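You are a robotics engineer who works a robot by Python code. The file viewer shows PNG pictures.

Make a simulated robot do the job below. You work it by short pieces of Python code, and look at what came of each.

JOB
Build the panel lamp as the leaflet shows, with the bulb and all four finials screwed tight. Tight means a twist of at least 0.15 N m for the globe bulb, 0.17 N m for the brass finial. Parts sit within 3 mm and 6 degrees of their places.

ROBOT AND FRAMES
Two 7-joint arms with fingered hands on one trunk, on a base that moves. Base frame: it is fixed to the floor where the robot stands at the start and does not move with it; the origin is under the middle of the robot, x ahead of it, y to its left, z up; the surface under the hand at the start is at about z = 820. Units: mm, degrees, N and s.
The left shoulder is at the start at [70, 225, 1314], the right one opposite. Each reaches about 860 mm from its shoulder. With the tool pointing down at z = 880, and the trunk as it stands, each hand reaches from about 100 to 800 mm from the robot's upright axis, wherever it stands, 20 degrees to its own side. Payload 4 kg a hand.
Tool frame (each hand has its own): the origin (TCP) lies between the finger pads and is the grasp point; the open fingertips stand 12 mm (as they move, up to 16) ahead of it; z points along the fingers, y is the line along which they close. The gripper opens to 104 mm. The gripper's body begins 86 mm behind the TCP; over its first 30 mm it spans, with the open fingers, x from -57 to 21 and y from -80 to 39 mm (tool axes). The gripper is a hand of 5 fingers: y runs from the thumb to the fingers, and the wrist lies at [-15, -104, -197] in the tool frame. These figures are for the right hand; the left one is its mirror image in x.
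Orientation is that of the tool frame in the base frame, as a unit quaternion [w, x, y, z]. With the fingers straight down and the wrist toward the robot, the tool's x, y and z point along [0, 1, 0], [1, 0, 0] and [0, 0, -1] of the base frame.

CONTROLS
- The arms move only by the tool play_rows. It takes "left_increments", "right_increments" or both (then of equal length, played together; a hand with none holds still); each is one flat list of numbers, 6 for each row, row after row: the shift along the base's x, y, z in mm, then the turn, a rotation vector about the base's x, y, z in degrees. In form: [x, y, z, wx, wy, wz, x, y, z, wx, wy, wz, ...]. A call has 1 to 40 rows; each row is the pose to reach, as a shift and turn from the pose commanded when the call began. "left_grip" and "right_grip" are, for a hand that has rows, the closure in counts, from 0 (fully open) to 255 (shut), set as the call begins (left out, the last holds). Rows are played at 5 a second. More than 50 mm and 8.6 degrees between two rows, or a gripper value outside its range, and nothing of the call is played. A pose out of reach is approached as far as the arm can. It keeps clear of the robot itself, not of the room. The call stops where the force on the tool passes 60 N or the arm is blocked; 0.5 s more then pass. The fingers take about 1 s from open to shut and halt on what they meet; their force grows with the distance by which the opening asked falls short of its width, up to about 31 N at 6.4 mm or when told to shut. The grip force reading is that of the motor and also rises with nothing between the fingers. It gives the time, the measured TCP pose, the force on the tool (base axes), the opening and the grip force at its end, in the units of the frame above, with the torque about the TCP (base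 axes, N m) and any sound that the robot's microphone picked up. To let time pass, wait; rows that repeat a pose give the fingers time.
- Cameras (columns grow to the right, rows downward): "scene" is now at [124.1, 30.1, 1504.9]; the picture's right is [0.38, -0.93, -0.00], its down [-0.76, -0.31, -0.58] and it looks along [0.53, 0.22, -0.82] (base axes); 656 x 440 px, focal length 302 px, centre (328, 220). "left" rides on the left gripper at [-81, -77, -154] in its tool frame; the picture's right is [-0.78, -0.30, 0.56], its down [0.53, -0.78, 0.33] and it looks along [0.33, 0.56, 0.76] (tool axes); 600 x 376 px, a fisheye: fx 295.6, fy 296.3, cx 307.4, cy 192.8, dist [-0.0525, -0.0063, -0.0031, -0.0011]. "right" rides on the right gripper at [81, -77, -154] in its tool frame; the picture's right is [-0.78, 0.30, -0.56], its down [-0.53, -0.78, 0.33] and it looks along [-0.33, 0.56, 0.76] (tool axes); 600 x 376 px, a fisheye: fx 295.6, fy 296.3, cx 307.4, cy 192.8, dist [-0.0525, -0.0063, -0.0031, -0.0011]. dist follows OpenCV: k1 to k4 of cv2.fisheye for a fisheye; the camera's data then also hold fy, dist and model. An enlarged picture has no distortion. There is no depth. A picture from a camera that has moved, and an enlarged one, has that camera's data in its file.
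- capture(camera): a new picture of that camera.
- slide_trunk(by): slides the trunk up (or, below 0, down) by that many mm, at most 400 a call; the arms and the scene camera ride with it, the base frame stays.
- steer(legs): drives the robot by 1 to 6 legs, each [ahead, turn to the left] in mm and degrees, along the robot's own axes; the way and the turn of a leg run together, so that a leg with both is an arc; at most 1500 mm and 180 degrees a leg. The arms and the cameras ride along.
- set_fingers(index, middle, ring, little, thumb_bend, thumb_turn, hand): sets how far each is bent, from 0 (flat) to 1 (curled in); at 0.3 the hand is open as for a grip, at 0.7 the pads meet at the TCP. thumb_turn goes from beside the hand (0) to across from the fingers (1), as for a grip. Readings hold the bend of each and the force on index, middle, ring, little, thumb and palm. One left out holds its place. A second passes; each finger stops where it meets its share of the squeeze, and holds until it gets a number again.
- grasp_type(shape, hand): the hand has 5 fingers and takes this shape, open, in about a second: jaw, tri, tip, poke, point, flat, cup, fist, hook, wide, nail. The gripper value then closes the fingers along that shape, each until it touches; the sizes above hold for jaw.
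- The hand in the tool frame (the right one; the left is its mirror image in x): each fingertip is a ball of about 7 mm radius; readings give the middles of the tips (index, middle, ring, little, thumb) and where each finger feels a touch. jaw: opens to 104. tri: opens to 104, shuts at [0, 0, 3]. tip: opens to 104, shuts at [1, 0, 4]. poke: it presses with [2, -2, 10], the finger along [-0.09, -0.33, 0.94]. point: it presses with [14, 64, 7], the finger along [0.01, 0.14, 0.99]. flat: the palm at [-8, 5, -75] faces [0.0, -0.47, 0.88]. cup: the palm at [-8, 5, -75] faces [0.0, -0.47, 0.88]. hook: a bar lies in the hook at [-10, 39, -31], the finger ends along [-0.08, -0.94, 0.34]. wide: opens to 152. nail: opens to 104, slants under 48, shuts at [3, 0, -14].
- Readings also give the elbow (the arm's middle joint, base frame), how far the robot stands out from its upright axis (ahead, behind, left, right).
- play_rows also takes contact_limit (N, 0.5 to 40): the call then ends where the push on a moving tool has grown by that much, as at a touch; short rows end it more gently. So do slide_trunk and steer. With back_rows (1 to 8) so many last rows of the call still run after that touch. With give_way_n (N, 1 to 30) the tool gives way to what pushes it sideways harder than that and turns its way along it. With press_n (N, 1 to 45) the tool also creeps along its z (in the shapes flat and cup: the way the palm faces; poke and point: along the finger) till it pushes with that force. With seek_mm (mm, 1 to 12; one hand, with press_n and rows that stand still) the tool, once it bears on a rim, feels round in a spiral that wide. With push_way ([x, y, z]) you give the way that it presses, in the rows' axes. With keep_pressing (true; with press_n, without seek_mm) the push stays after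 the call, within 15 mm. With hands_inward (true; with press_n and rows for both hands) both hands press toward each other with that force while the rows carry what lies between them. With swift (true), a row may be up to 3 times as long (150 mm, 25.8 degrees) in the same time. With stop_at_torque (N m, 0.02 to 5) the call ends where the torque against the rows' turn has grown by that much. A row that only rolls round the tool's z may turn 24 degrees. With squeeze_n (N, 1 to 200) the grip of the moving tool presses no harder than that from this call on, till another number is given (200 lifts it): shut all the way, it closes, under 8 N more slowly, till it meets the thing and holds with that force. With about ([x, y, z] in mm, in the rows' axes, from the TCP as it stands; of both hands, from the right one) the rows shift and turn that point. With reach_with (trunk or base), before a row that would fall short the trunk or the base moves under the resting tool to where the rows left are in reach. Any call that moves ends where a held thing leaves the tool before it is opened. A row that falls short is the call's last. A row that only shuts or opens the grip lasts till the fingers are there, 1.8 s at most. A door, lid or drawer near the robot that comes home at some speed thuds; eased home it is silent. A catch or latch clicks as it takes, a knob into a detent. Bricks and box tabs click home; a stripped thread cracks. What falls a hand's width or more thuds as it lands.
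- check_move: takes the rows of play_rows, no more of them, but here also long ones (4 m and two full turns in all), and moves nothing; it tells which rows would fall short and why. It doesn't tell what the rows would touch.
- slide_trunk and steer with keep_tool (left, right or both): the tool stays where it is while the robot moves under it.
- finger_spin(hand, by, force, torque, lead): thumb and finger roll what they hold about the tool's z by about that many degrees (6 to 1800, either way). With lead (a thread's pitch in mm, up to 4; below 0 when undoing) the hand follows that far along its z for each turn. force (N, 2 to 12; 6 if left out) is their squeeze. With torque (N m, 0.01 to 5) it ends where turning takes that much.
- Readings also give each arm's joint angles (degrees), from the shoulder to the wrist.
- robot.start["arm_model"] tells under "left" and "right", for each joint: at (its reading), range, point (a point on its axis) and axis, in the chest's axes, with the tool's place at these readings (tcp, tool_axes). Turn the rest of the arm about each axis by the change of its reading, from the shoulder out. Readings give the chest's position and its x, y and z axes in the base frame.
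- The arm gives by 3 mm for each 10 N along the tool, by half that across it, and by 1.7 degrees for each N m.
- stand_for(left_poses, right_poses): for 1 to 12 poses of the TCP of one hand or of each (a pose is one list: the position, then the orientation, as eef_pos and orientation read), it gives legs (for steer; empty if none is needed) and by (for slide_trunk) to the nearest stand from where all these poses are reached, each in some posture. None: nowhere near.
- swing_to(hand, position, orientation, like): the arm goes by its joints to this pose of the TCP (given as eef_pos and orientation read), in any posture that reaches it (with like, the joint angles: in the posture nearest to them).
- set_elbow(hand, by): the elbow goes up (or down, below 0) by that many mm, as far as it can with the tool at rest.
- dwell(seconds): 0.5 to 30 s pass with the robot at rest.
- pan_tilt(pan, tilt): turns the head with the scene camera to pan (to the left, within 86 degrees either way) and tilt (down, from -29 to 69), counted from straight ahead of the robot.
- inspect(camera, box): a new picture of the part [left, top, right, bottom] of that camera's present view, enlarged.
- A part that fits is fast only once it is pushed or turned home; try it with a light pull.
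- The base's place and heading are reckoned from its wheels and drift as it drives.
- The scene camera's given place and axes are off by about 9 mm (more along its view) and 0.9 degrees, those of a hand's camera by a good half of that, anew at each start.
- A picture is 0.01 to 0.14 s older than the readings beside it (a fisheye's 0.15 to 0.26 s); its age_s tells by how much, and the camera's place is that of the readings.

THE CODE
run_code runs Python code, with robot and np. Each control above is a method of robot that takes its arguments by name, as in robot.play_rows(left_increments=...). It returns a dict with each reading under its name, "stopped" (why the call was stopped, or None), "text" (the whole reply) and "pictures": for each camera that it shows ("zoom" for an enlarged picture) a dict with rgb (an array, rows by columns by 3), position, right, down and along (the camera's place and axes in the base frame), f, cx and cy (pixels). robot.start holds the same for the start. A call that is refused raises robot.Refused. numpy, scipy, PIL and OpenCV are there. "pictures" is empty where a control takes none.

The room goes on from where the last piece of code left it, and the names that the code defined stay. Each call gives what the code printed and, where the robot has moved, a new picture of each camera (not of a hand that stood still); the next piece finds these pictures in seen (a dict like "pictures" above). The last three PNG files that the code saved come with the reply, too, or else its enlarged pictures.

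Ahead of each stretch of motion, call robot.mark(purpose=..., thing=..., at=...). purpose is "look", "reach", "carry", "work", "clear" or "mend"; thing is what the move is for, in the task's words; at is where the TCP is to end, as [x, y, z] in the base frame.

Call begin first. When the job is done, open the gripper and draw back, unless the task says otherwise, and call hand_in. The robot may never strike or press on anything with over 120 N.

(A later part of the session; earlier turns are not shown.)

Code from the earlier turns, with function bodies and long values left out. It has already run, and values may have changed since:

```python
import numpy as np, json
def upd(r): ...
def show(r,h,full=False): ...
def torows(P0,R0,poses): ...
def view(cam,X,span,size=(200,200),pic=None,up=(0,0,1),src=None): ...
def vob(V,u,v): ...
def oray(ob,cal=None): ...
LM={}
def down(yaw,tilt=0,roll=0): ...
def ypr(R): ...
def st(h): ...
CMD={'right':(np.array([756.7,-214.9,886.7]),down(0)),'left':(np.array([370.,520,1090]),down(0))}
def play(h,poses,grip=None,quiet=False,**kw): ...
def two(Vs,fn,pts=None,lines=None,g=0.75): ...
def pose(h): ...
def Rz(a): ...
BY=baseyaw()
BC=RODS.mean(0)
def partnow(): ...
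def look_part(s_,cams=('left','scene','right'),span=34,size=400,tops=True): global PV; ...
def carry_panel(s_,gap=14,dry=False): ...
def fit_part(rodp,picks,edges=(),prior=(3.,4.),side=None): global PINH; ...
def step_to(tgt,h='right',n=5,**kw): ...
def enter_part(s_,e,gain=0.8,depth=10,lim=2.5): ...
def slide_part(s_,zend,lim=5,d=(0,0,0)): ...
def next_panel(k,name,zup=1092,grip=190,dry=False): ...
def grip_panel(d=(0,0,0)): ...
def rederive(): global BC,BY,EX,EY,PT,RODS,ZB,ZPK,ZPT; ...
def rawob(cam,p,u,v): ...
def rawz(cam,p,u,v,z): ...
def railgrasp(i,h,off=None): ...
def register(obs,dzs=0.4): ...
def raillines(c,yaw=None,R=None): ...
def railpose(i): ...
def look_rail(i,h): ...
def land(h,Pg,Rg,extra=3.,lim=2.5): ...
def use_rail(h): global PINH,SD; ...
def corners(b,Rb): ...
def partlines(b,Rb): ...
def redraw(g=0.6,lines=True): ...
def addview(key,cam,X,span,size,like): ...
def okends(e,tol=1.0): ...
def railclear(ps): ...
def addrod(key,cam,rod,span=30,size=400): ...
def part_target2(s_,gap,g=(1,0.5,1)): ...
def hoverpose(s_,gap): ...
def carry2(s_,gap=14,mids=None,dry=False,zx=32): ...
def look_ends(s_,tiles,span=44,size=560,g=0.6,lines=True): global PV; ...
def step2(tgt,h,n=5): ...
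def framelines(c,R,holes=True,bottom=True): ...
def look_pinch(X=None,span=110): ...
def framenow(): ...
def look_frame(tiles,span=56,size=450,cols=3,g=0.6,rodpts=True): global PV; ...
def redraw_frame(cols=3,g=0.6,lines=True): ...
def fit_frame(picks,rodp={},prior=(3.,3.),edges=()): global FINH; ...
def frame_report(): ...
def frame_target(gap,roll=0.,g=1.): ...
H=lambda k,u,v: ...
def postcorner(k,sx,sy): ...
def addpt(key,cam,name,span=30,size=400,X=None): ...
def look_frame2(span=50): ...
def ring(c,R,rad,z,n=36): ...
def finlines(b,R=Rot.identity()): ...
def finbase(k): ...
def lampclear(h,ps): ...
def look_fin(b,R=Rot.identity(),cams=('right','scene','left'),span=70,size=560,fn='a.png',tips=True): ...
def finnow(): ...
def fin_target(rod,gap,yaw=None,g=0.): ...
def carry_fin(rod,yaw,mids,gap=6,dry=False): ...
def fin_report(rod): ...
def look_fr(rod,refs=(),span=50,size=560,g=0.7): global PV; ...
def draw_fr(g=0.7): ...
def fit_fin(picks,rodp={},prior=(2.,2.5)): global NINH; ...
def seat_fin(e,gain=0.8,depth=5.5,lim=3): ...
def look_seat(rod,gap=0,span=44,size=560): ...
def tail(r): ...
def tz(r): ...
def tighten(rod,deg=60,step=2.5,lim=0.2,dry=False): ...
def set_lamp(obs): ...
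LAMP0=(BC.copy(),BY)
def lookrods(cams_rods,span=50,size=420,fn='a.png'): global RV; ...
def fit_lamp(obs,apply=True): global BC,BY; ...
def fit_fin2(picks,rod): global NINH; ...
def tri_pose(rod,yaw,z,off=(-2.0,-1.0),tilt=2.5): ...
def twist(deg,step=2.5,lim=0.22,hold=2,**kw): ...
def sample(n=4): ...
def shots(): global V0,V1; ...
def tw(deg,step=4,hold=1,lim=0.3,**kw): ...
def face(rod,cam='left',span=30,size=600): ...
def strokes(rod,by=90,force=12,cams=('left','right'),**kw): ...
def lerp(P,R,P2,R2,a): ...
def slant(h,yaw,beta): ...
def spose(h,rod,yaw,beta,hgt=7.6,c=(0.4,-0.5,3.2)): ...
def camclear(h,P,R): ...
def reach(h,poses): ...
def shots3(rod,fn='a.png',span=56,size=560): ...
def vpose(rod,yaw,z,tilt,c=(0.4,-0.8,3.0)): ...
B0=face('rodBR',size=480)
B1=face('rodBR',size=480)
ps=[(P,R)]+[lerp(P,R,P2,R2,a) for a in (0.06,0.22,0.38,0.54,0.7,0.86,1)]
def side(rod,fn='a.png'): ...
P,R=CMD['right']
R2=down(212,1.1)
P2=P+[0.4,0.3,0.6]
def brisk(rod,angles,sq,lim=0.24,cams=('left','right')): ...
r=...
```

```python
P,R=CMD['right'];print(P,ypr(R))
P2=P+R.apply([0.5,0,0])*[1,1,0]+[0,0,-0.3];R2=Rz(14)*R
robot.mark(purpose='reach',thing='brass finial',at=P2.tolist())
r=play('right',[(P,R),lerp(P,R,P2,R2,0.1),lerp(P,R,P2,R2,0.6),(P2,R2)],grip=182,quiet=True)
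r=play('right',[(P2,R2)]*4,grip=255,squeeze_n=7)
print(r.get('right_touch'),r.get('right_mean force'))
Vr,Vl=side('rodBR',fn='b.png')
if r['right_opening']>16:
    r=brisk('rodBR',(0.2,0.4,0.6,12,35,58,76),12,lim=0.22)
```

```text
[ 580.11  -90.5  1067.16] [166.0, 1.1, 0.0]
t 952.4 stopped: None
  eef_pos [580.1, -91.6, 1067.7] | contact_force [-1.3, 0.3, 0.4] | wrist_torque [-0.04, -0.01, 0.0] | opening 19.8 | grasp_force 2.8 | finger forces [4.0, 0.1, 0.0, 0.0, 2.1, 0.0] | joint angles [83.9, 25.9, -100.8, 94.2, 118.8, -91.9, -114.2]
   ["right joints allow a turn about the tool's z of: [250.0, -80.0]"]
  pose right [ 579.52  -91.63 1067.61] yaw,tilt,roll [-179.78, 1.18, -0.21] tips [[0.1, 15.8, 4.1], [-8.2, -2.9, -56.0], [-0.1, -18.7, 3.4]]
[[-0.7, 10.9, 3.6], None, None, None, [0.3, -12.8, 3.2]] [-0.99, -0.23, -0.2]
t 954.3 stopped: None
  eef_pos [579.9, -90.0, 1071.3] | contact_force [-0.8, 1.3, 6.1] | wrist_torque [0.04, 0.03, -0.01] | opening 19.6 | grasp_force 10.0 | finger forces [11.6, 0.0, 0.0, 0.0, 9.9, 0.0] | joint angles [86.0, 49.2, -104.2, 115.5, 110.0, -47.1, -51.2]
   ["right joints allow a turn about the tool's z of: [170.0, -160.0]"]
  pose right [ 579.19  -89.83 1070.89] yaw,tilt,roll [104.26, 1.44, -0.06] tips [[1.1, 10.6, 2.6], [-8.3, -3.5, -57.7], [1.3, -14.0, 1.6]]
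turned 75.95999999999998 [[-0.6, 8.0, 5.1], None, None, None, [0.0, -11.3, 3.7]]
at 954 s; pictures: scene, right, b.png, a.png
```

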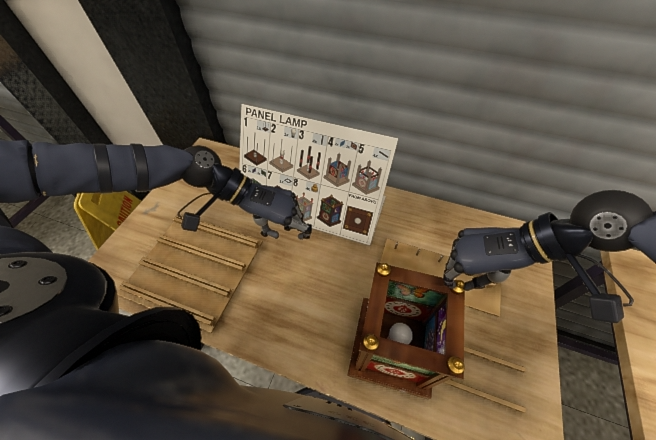

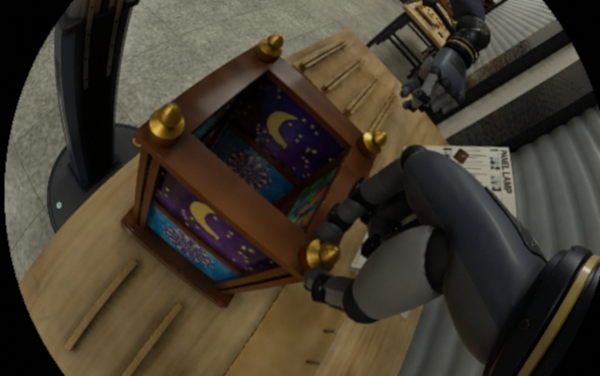

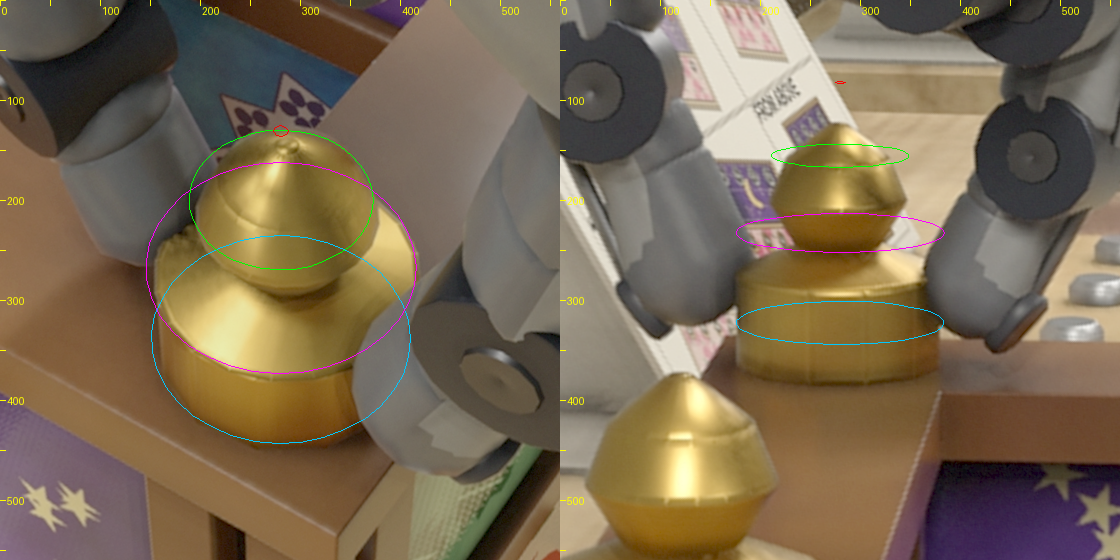

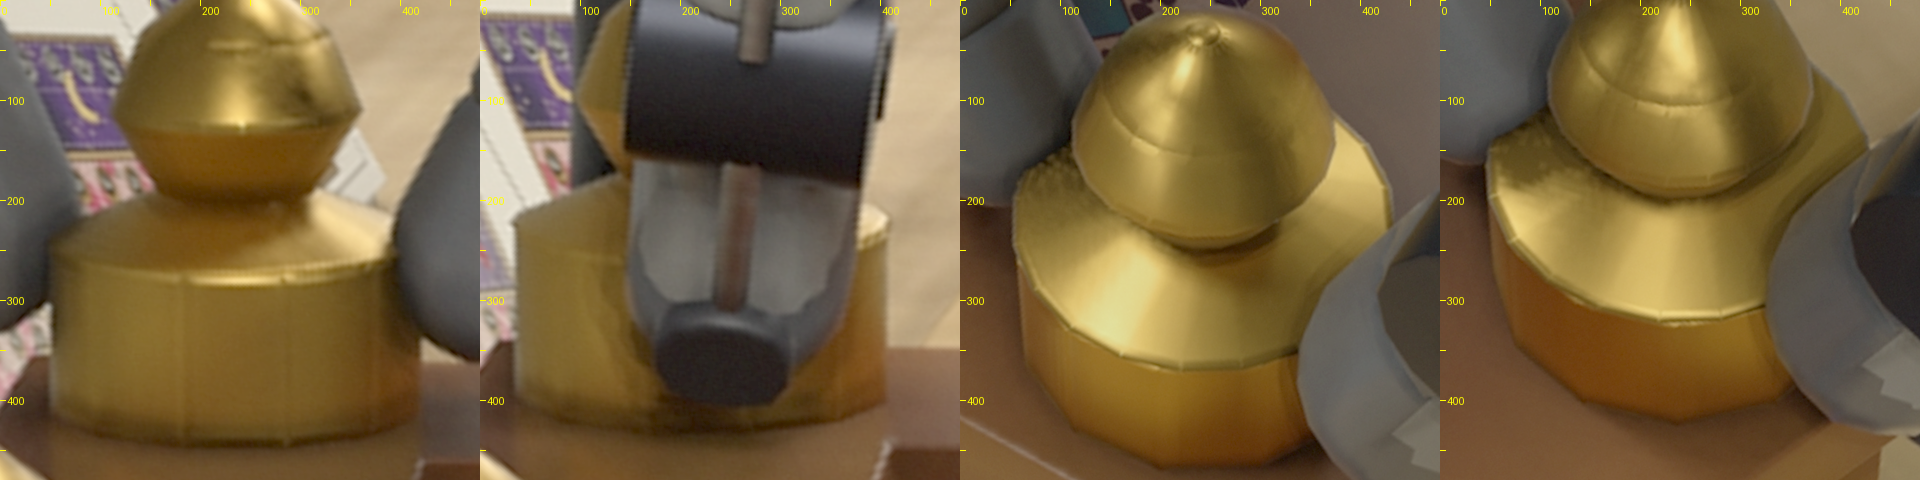

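```python
P,R=CMD['right'];print(P,ypr(R))
R2=down(212,1.3);P2=np.array([580.0,-90.5,1066.7])
robot.mark(purpose='mend',thing='brass finial',at=P2.tolist())
ps=[(P+[0,0,1.5],R),(P+[0,0,1.5],R)]+[(lerp(P+[0,0,1.5],R,P2,R2,a**3)[0],lerp(P,R,P2,R2,a)[1]) for a in (0.08,0.24,0.42,0.6,0.78,0.93,1,1)]
r=play('right',ps,grip=185)
Vr,Vl=side('rodBR')
```

```text
[ 579.99  -90.98 1066.86] [104.0, 1.1, -0.0]
t 956.8 stopped: None
  eef_pos [579.5, -89.6, 1068.5] | contact_force [-0.8, 0.5, 1.2] | wrist_torque [-0.02, -0.01, -0.04] | opening 26.9 | grasp_force 0.0 | finger forces [3.1, 0.0, 0.0, 0.0, 2.2, 0.0] | joint angles [85.0, 17.9, -103.0, 94.0, 111.1, -103.4, -135.0]
   ["right joints allow a turn about the tool's z of: [280.0, -50.0]"]
  pose right [ 579.11  -90.1  1068.32] yaw,tilt,roll [-147.72, 1.42, -0.05] tips [[1.2, 16.8, 2.9], [-8.3, -3.5, -57.7], [0.8, -18.1, 2.1]]
at 957 s; pictures: scene, right, a.png
```

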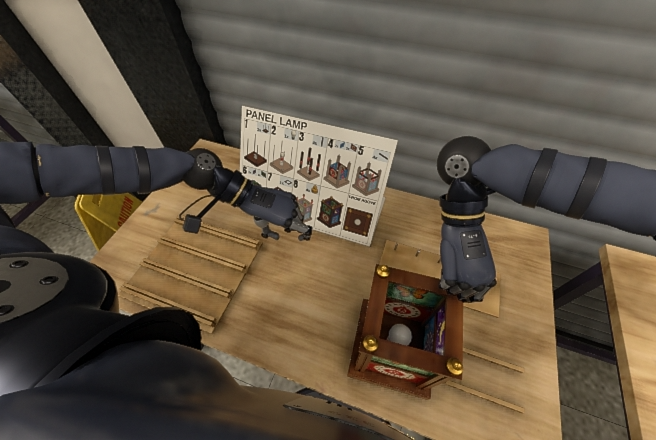

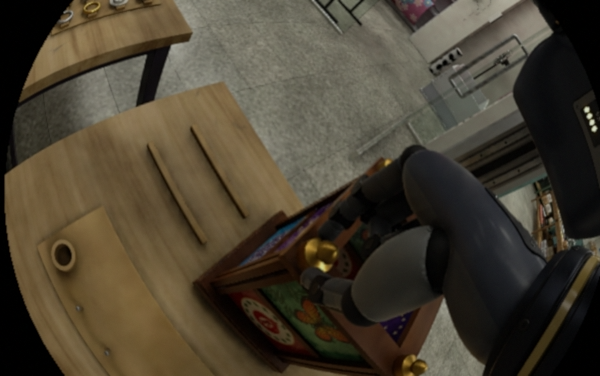

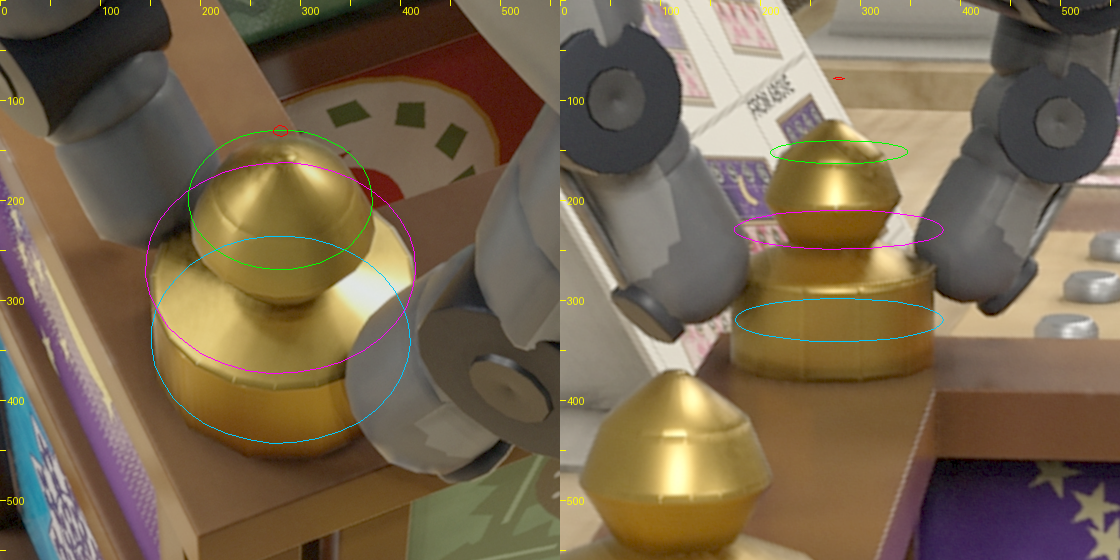

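```python
P,R=CMD['right']
r=play('right',[(P,R)],grip=165)
Vr,Vl=side('rodBR')
two([face('rodBR',size=480),face('rodBR','right',size=480)],'b.png',g=0.6)
```

```text
t 957.7 stopped: None
  eef_pos [580.4, -91.4, 1066.8] | contact_force [-0.5, 0.3, -0.1] | wrist_torque [-0.02, 0.0, -0.02] | opening 38.5 | grasp_force 0.0 | finger forces [0.0, 0.0, 0.0, 0.0, 0.0, 0.1] | joint angles [85.0, 17.9, -103.1, 94.0, 111.0, -103.4, -135.0]
   ["right joints allow a turn about the tool's z of: [280.0, -50.0]"]
  pose right [ 579.54  -90.96 1067.11] yaw,tilt,roll [-147.77, 1.38, -0.02] tips [[0.9, 24.7, 3.5], [-8.9, -4.1, -48.4], [-0.1, -26.2, 2.8]]
at 958 s; pictures: scene, right, a.png, b.png
```

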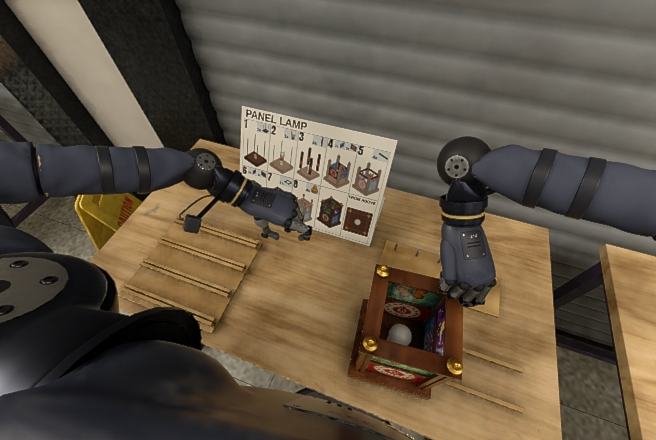

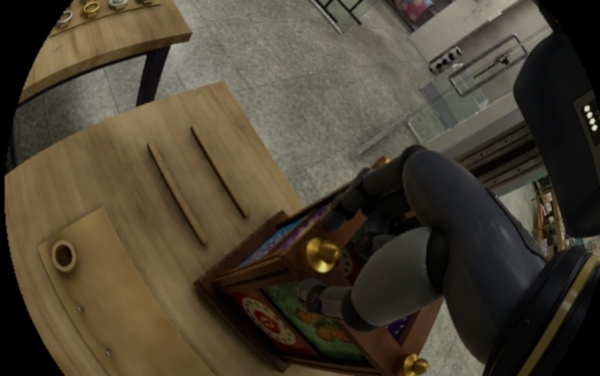

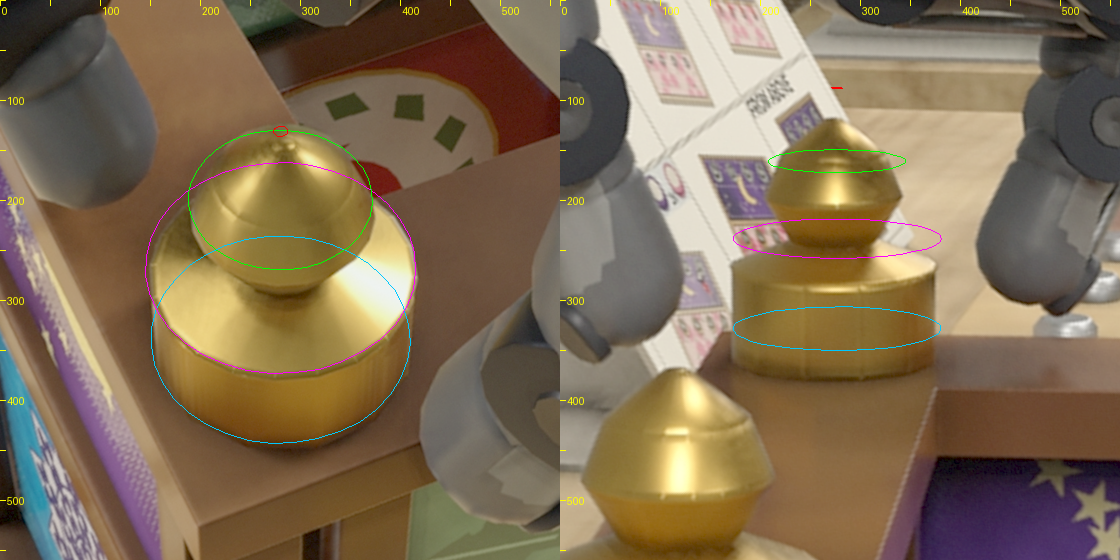

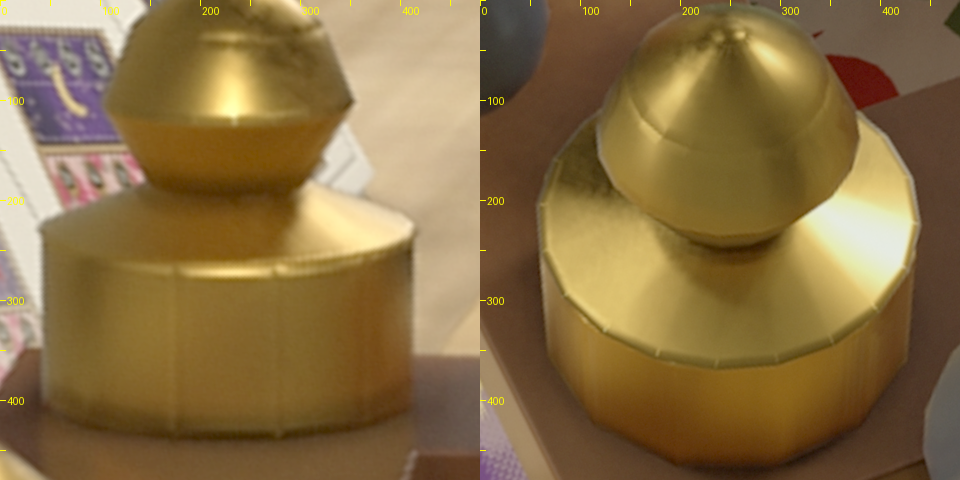

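```python
import time
time.sleep(1.0)
Vr,Vl=side('rodBR')
z=robot.inspect(camera='left',box=[250,150,350,250]);print(z['text'][:300],{k:v for k,v in z['pictures']['zoom'].items() if k in('age_s',)})
```

```text
5.84 times; it has an f, cx and cy of its own {'age_s': 0.206}
at 958 s; pictures: a.png
```

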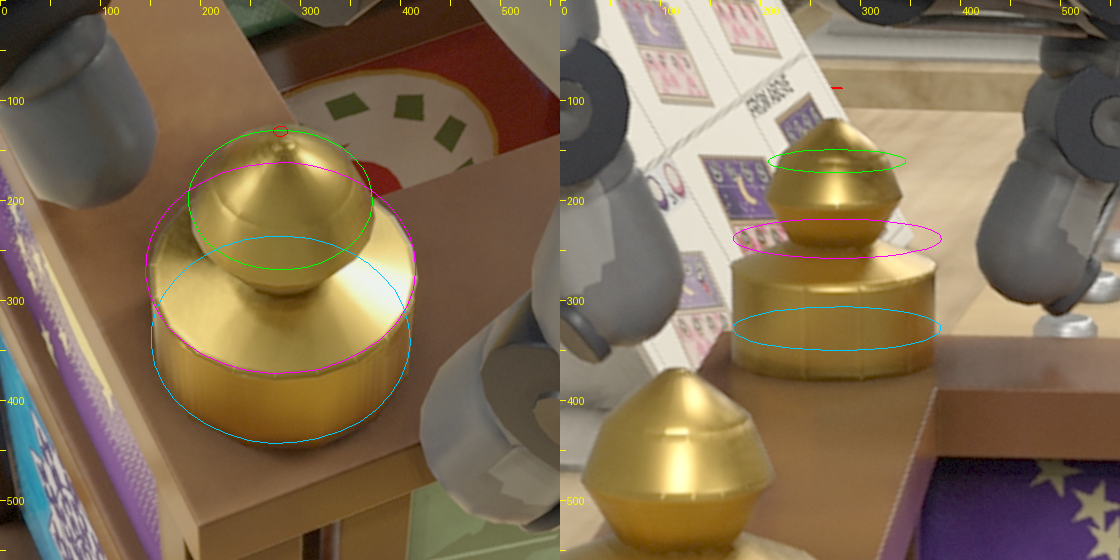

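```python
r=upd(robot.dwell(seconds=0.5));st('right')
Vr,Vl=side('rodBR')
```

```text
pose right [ 579.59  -90.86 1067.12] yaw,tilt,roll [-147.77, 1.38, -0.02] tips [[0.9, 24.7, 3.5], [-9.1, -4.1, -47.1], [-0.1, -27.4, 4.0]]
at 958 s; pictures: scene, a.png
```

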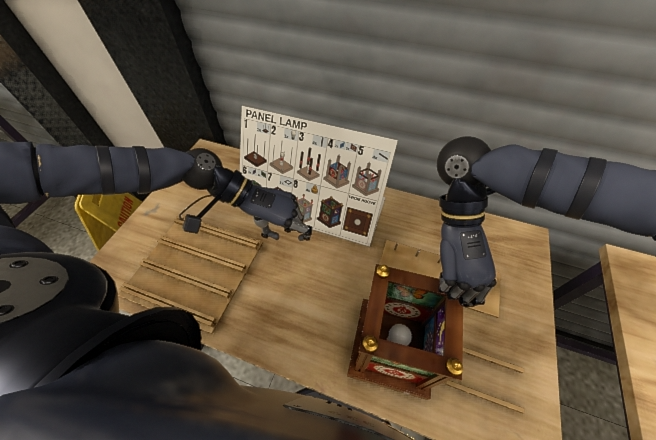

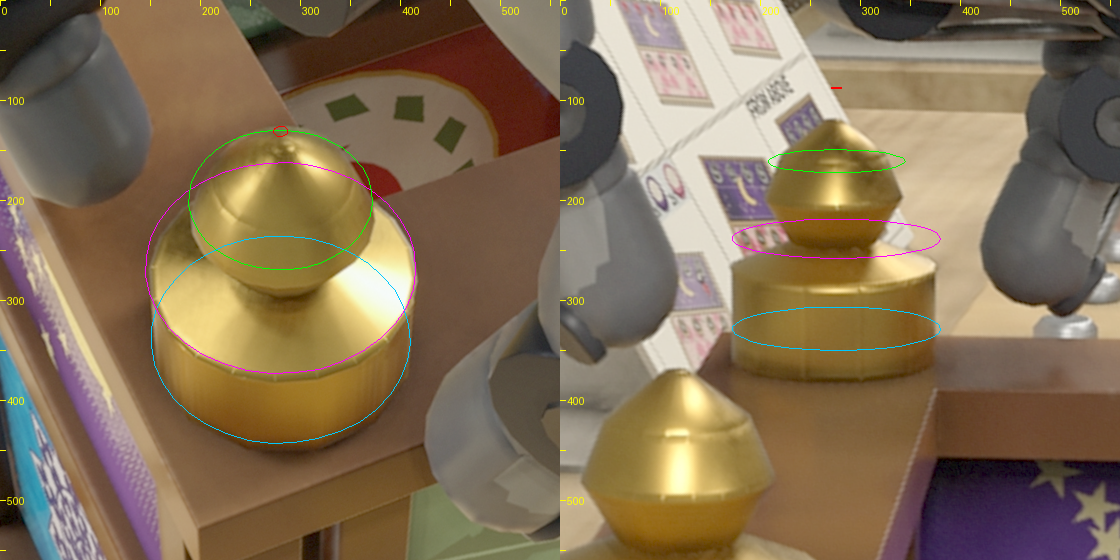

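```python
P,R=CMD['right'];P2=P+[-1.3,0.5,-1.0]
robot.mark(purpose='reach',thing='brass finial',at=P2.tolist())
r=play('right',[(P2,R)]*7,grip=255,squeeze_n=7.5)
print(r.get('right_touch'),r.get('right_mean force'))
Vr,Vl=side('rodBR')
```

```text
t 960.1 stopped: None
  eef_pos [579.6, -89.6, 1066.2] | contact_force [-0.6, 0.6, 0.5] | wrist_torque [0.0, -0.05, -0.05] | opening 20.3 | grasp_force 7.2 | finger forces [6.4, 0.0, 0.0, 0.1, 6.2, 0.0] | joint angles [84.8, 17.8, -103.1, 94.1, 110.9, -103.2, -134.7]
   ["right joints allow a turn about the tool's z of: [280.0, -50.0]"]
  pose right [ 578.82  -89.89 1065.98] yaw,tilt,roll [-147.77, 1.38, -0.04] tips [[1.1, 15.6, 4.3], [-8.7, -2.7, -53.6], [0.7, -18.5, 3.0]]
[[0.6, 11.2, 3.0], None, None, None, [0.2, -13.6, 3.2]] [-0.28, 0.0, -0.1]
at 960 s; pictures: scene, right, a.png
```

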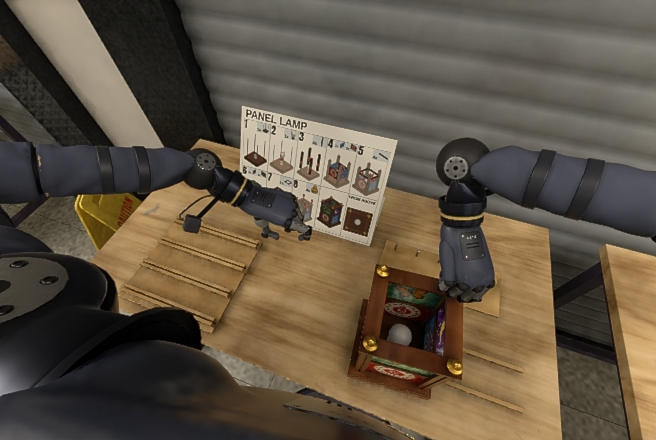

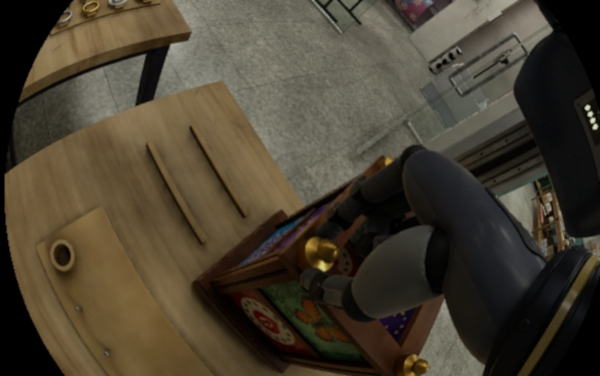

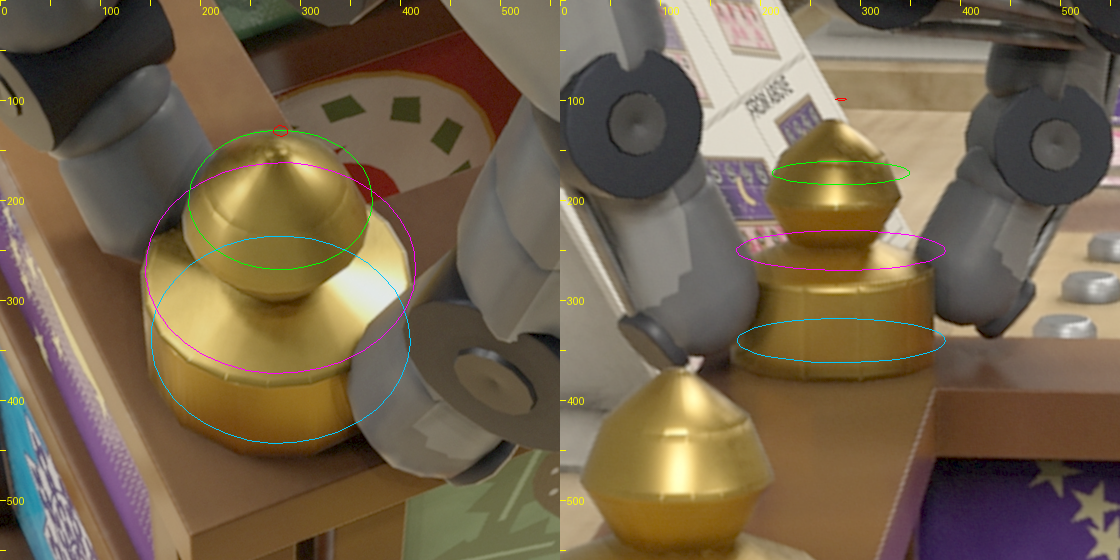

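```python
P,R=CMD['right'];R2=down(212,0.5);P2=P+[0,0,0.3]
robot.mark(purpose='work',thing='brass finial',at=P2.tolist())
r=play('right',[(P2,R2)]*5,squeeze_n=16)
print(r.get('right_touch'),r.get('right_mean force'))
ff=r['right_finger forces']
if r['right_fingertips'][0][1]-r['right_fingertips'][4][1]>29 and min(ff[0],ff[4])>9 and abs(r['right_mean force'][2])<2:
    r=brisk('rodBR',(14,37.5,61,80),16,lim=0.22)
```

```text
t 961.2 stopped: None
  eef_pos [579.4, -90.3, 1064.8] | contact_force [0.6, 2.6, -0.6] | wrist_torque [0.02, -0.02, -0.03] | opening 19.9 | grasp_force 15.5 | finger forces [13.4, 0.0, 0.0, 0.1, 14.7, 0.0] | joint angles [85.8, 18.3, -103.9, 95.2, 111.2, -101.8, -134.7]
   ["right joints allow a turn about the tool's z of: [280.0, -50.0]"]
  pose right [ 579.04  -90.17 1064.35] yaw,tilt,roll [-147.9, 0.53, -0.21] tips [[-0.2, 14.9, 3.0], [-8.9, -2.0, -59.6], [-0.1, -15.9, 3.3]]
[[1.0, 11.2, 1.8], None, None, None, [0.1, -13.6, 1.5]] [0.98, 1.68, 0.02]
t 962.5 stopped: None
  eef_pos [577.1, -91.9, 1063.4] | contact_force [-2.5, -1.7, -1.0] | wrist_torque [-0.03, 0.04, 0.18] | opening 14.6 | grasp_force 15.9 | finger forces [20.6, 0.0, 0.0, 0.1, 17.1, 0.0] | joint angles [83.9, 40.7, -102.1, 105.5, 119.3, -64.4, -79.0]
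   ["right joints allow a turn about the tool's z of: [200.0, -130.0]"]
  pose right [ 576.76  -91.38 1064.36] yaw,tilt,roll [132.1, 0.63, 0.32] tips [[1.0, 9.9, 3.4], [-8.9, -2.0, -59.6], [-9.0, -14.3, 1.0]]
turned 80.0 [[0.7, 8.9, 1.7], None, None, None, [-8.1, -12.5, 0.4]]
at 962 s; pictures: scene, right, a.png
```

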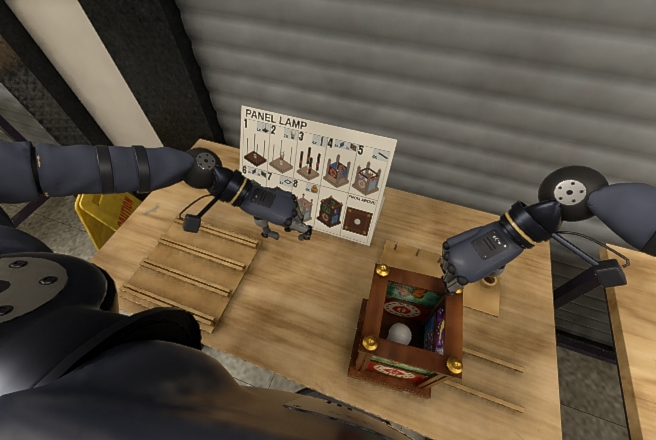

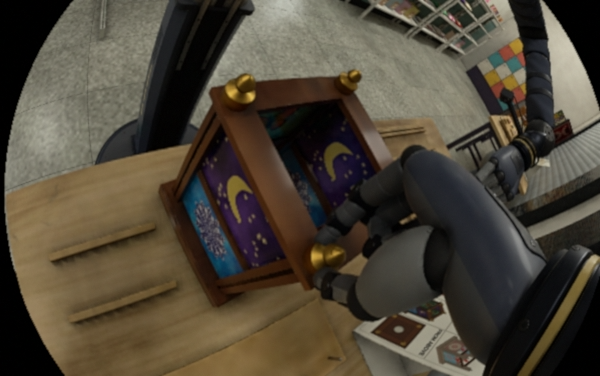

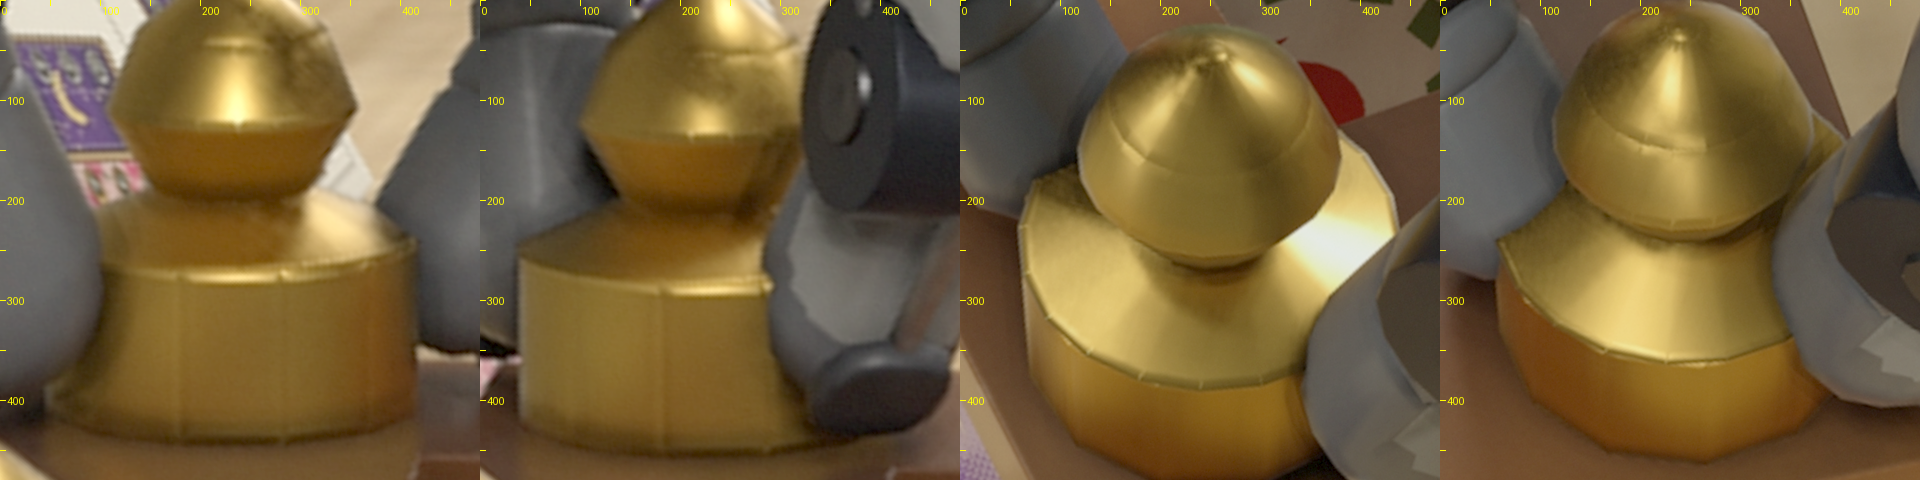

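```python
P,R=CMD['right'];print(P,ypr(R))
R2=down(215,0.7);P2=P+[0.3,-0.2,0.2]
robot.mark(purpose='reach',thing='brass finial',at=P2.tolist())
ps=[(P,Rz(4)*R),(P,Rz(9)*R),(P,Rz(14)*R)]+[lerp(P,R,P2,R2,a) for a in (0.32,0.52,0.72,0.9,1,1)]
r=play('right',ps,grip=168)
Vr,Vl=side('rodBR')
VA=lookrods([('scene','rodBL'),('scene','rodFL'),('scene','rodFR'),('left','rodBR')],span=50,size=400,fn='b.png')
```

```text
[ 578.7  -90.  1066. ] [132.0, 0.5, 0.0]
t 965.4 stopped: None
  eef_pos [581.1, -89.5, 1066.4] | contact_force [3.7, 1.5, -1.2] | wrist_torque [-0.02, 0.02, -0.04] | opening 34.8 | grasp_force 0.1 | finger forces [0.1, 0.1, 0.0, 0.1, 3.5, 0.0] | joint angles [86.2, 17.4, -104.2, 94.9, 110.6, -102.9, -137.0]
   ["right joints allow a turn about the tool's z of: [280.0, -50.0]"]
  pose right [ 581.07  -89.75 1066.87] yaw,tilt,roll [-144.71, 0.74, -0.09] tips [[-0.3, 24.3, 3.6], [-8.2, -4.1, -46.7], [-1.3, -27.4, 3.2]]
at 965 s; pictures: scene, right, a.png, b.png
```

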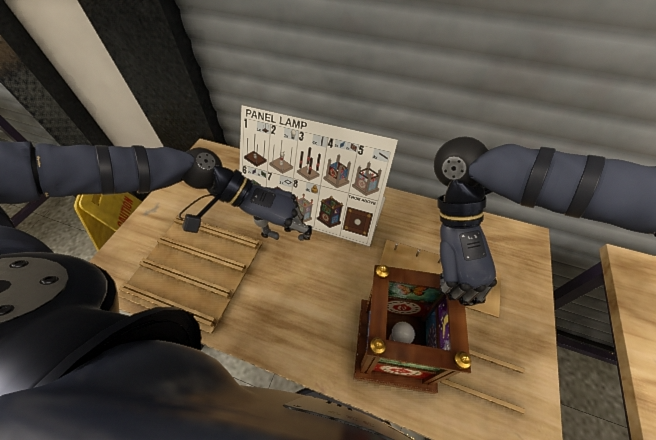

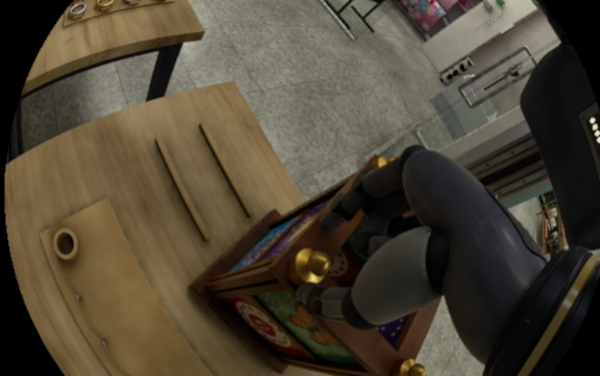

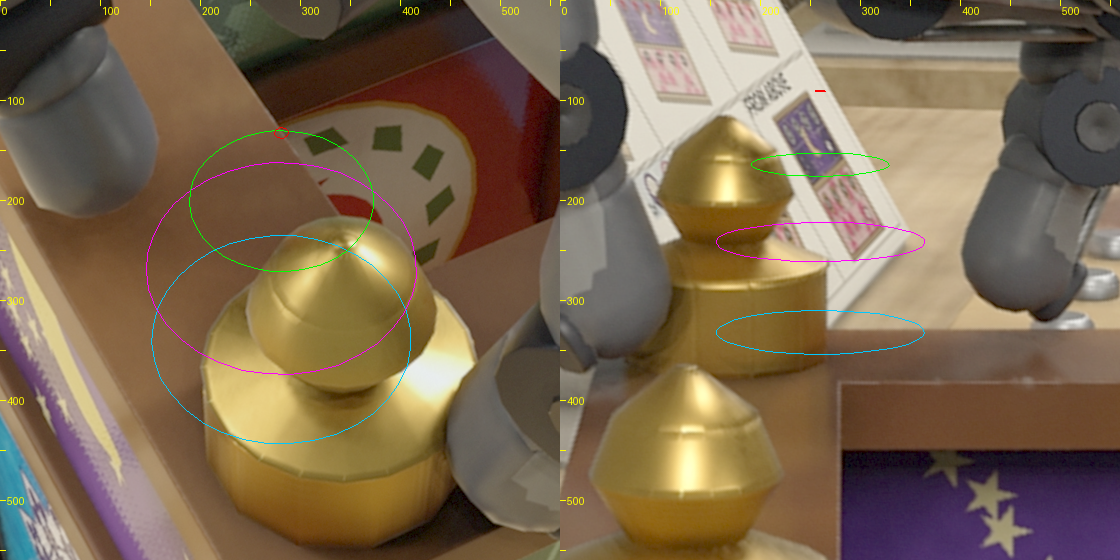

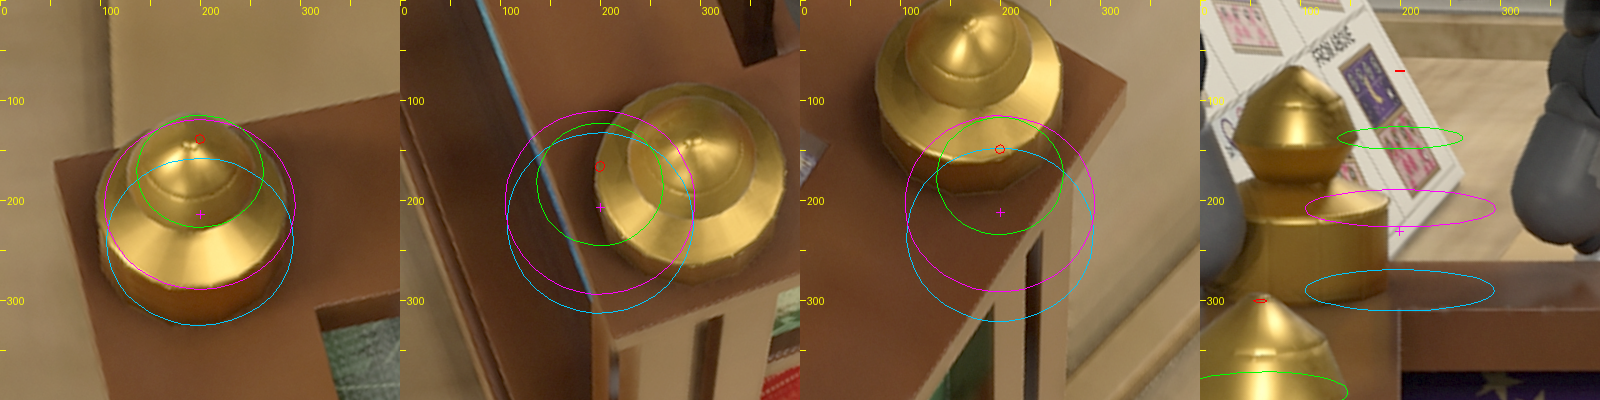

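```python
fit_lamp([(VA[0],191,143,'rodBL',20.3),(VA[1],290,141,'rodFL',20.3),(VA[2],169,24,'rodFR',20.3),(VA[3],95,67,'rodBR',20.3)])
def inhand(Vr,u,v,h=27.8,base=13.3):
    # finial axis in tool x,y from the apex pixel of a right-camera view
    P,R=pose('right');c,d=oray(vob(Vr,u,v));c=R.inv().apply(c-P);d=R.inv().apply(d)
    return (c+d*(base-h-c[2])/d[2])[:2]
P,R=pose('right');print('apex in hand',inhand(Vr,345,243),'map in hand',R.inv().apply(LM['rodBR']-P),'lamp moved',BC[:2]-LAMP0[0][:2],BY-LAMP0[1])
```

```text
lamp [513.25 -40.14  13.92] res [0.21 0.21 0.05 0.67]
[[434.5, 7.3], [465.8, -118.9], [560.7, 38.6], [592.0, -87.6]]
apex in hand [  3.98 -10.16] map in hand [  4.56 -10.24   6.53] lamp moved [ 2.24 -8.02] 4.56270562757606
at 965 s; pictures: none, as the robot has not moved
```

```python
P,R=CMD['right']
tg=vpose('rodBR',215,1066.0,0.7,c=(1.2,-0.8,3.0))
robot.mark(purpose='mend',thing='brass finial',at=tg[0].tolist())
r=play('right',[lerp(P,R,*tg,a) for a in (0.4,0.85,1)],quiet=True)
Vr,Vl=side('rodBR',fn='b.png')
r=play('right',[tg]*6,grip=255,squeeze_n=7.5)
print(r.get('right_touch'),r.get('right_mean force'))
Vr,Vl=side('rodBR')
```

```text
t 968.8 stopped: None
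  eef_pos [591.1, -87.2, 1066.9] | contact_force [0.3, 0.6, 0.2] | wrist_torque [0.01, 0.0, 0.0] | opening 18.4 | grasp_force 7.6 | finger forces [6.9, 0.0, 0.0, 0.0, 6.9, 0.1] | joint angles [86.0, 16.5, -104.0, 92.2, 110.3, -103.6, -138.4]
   ["right joints allow a turn about the tool's z of: [280.0, -50.0]"]
  pose right [ 590.3   -87.29 1066.94] yaw,tilt,roll [-144.93, 0.73, -0.12] tips [[0.8, 15.4, 4.0], [-7.9, -2.9, -58.1], [-0.9, -18.9, 3.4]]
[[1.2, 10.9, 3.2], None, None, None, [0.2, -13.2, 1.9]] [0.0, 0.01, 0.02]
at 969 s; pictures: scene, right, b.png, a.png
```

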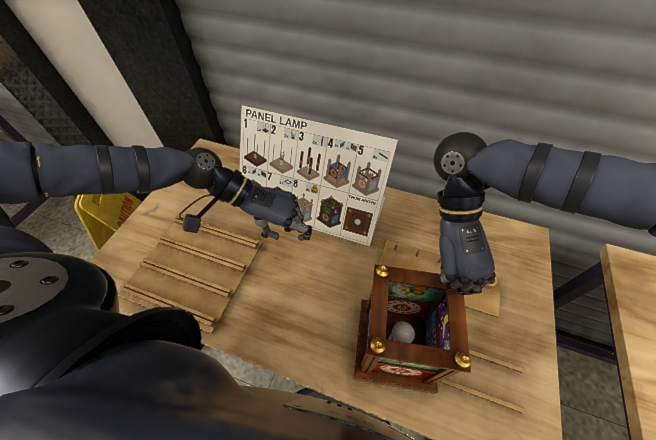

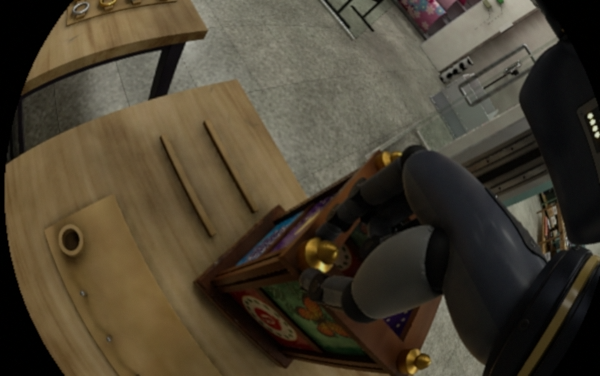

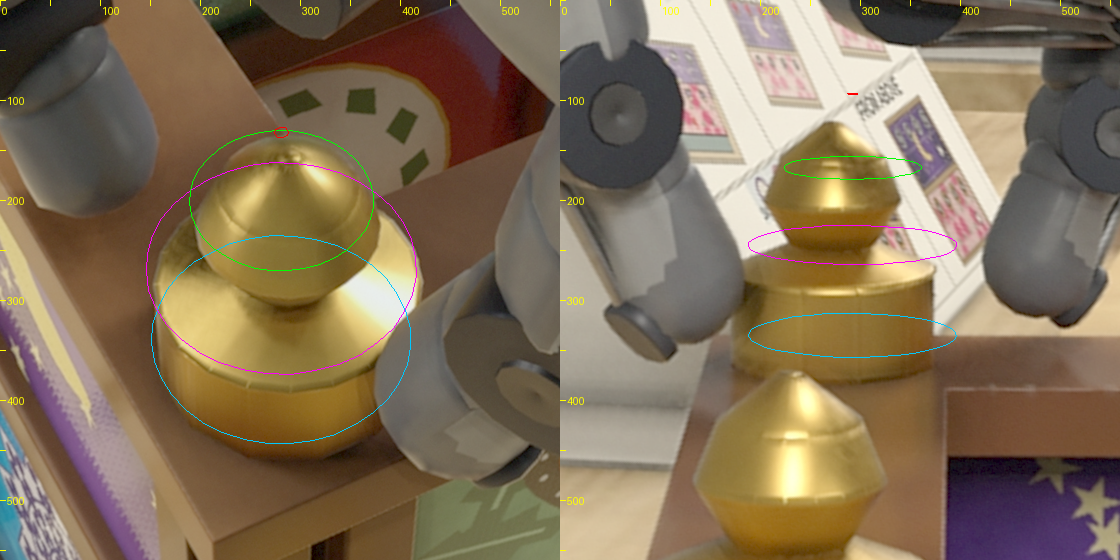

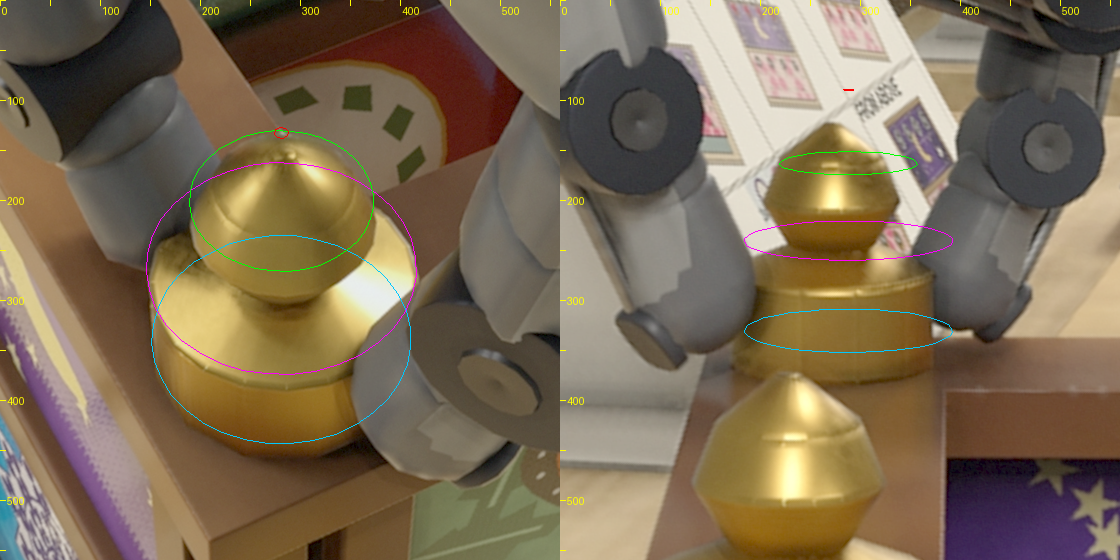

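```python
def crank(rod,angles=(14,37.5,61,82),lim=0.21,sq=(15.5,12.5),dz=0.2,tilt=None,cams=('left','right'),comp=2.5):
    B0=[face(rod,c,size=480) for c in cams]
    P,R=CMD['right'];y=ypr(R)[0]
    if tilt is not None: R=down(y,tilt)
    P=P+[0,0,dz]
    ps=[(P+(Rz(-a)*R).apply([comp*min(1,a/60),0,0])*[1,1,0],Rz(-a)*R) for a in angles]
    c=robot.check_move(right_increments=torows(*CMD['right'],ps))['text'].split('\n')[0]
    if 'every row' not in c: print(c);return None
    robot.mark(purpose='work',thing='brass finial',at=P.tolist())
    r=play('right',[(P,R)]*5,squeeze_n=sq[0]);ff=r['right_finger forces'];ft=r['right_fingertips']
    print(r.get('right_touch'),r.get('right_mean force'));y0=ypr(pose('right')[1])[0]
    if not(ft[0][1]-ft[4][1]>29 and min(ff[0],ff[4])>9 and abs(r['right_mean force'][2])<2.5):
        print('grip not good');r=play('right',[(P,R)],grip=165);return None
    r1=play('right',ps,stop_at_torque=lim,squeeze_n=sq[1],quiet=True)
    P1,R1=CMD['right'];y1=ypr(pose('right')[1])[0];Pb=np.r_[P[:2],P[2]+0.8]
    r=play('right',[((P1+Pb)/2,Rz(5)*R1),(Pb,Rz(10)*R1),(Pb,Rz(12)*R1)],grip=160,quiet=True)
    show(r1,'right');print('turned',round((y0-y1)%360,1),'tips',r1['right_fingertips'][0],r1['right_fingertips'][4],'touch',r1.get('right_touch'))
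    show(r,'right');st('right')
    B1=[face(rod,c,size=480) for c in cams]
    two([B0[0],B1[0],B0[1],B1[1]],'a.png',g=0.6);return r1
r1=crank('rodBR',tilt=0.2)
VA=lookrods([('scene','rodBL'),('scene','rodFL'),('scene','rodFR'),('scene','rodBR')],span=50,size=400,fn='b.png')
```

```text
t 969.9 stopped: None
  eef_pos [591.5, -86.9, 1065.8] | contact_force [-1.0, 3.4, -0.2] | wrist_torque [0.02, 0.02, -0.08] | opening 16.8 | grasp_force 15.3 | finger forces [15.2, 0.0, 0.0, 0.1, 15.1, 0.0] | joint angles [86.0, 16.6, -103.9, 92.5, 110.0, -103.2, -138.1]
   ["right joints allow a turn about the tool's z of: [280.0, -50.0]"]
  pose right [ 590.58  -86.57 1065.85] yaw,tilt,roll [-145.08, 0.2, -0.09] tips [[4.3, 14.9, 5.8], [-8.4, -3.4, -59.3], [1.3, -16.9, 2.2]]
[[3.3, 11.4, 3.4], None, None, None, [0.2, -12.0, 1.1]] [-1.08, 1.28, 0.05]
t 971.7 stopped: None
  eef_pos [586.6, -90.9, 1070.3] | contact_force [-3.9, -6.1, 6.4] | wrist_torque [-0.07, 0.03, -0.04] | opening 1.5 | grasp_force 10.2 | finger forces [0.2, 0.1, 0.1, 0.1, 9.5, 0.0] | joint angles [83.7, 39.8, -100.9, 103.2, 119.8, -66.0, -80.1]
   ["right joints allow a turn about the tool's z of: [200.0, -130.0]"]
turned 82.4 tips [0.9, 11.5, 2.9] [7.1, -3.0, 3.1] touch [None, None, None, None, [2.1, -3.8, 8.0]]
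t 972.8 stopped: None
  eef_pos [591.9, -86.0, 1067.9] | contact_force [0.5, 0.9, -0.7] | wrist_torque [-0.01, -0.01, -0.01] | opening 41.6 | grasp_force 0.1 | finger forces [0.0, 0.0, 0.0, 0.0, 0.0, 0.0] | joint angles [82.9, 35.3, -99.9, 98.8, 120.3, -73.6, -89.9]
   ["right joints allow a turn about the tool's z of: [210.0, -120.0]"]
  pose right [ 591.42  -86.27 1067.7 ] yaw,tilt,roll [144.84, 0.15, -0.14] tips [[-0.3, 25.8, 3.4], [-8.6, -4.1, -46.4], [-1.1, -29.4, 2.8]]
at 973 s; pictures: scene, right, a.png, b.png
```

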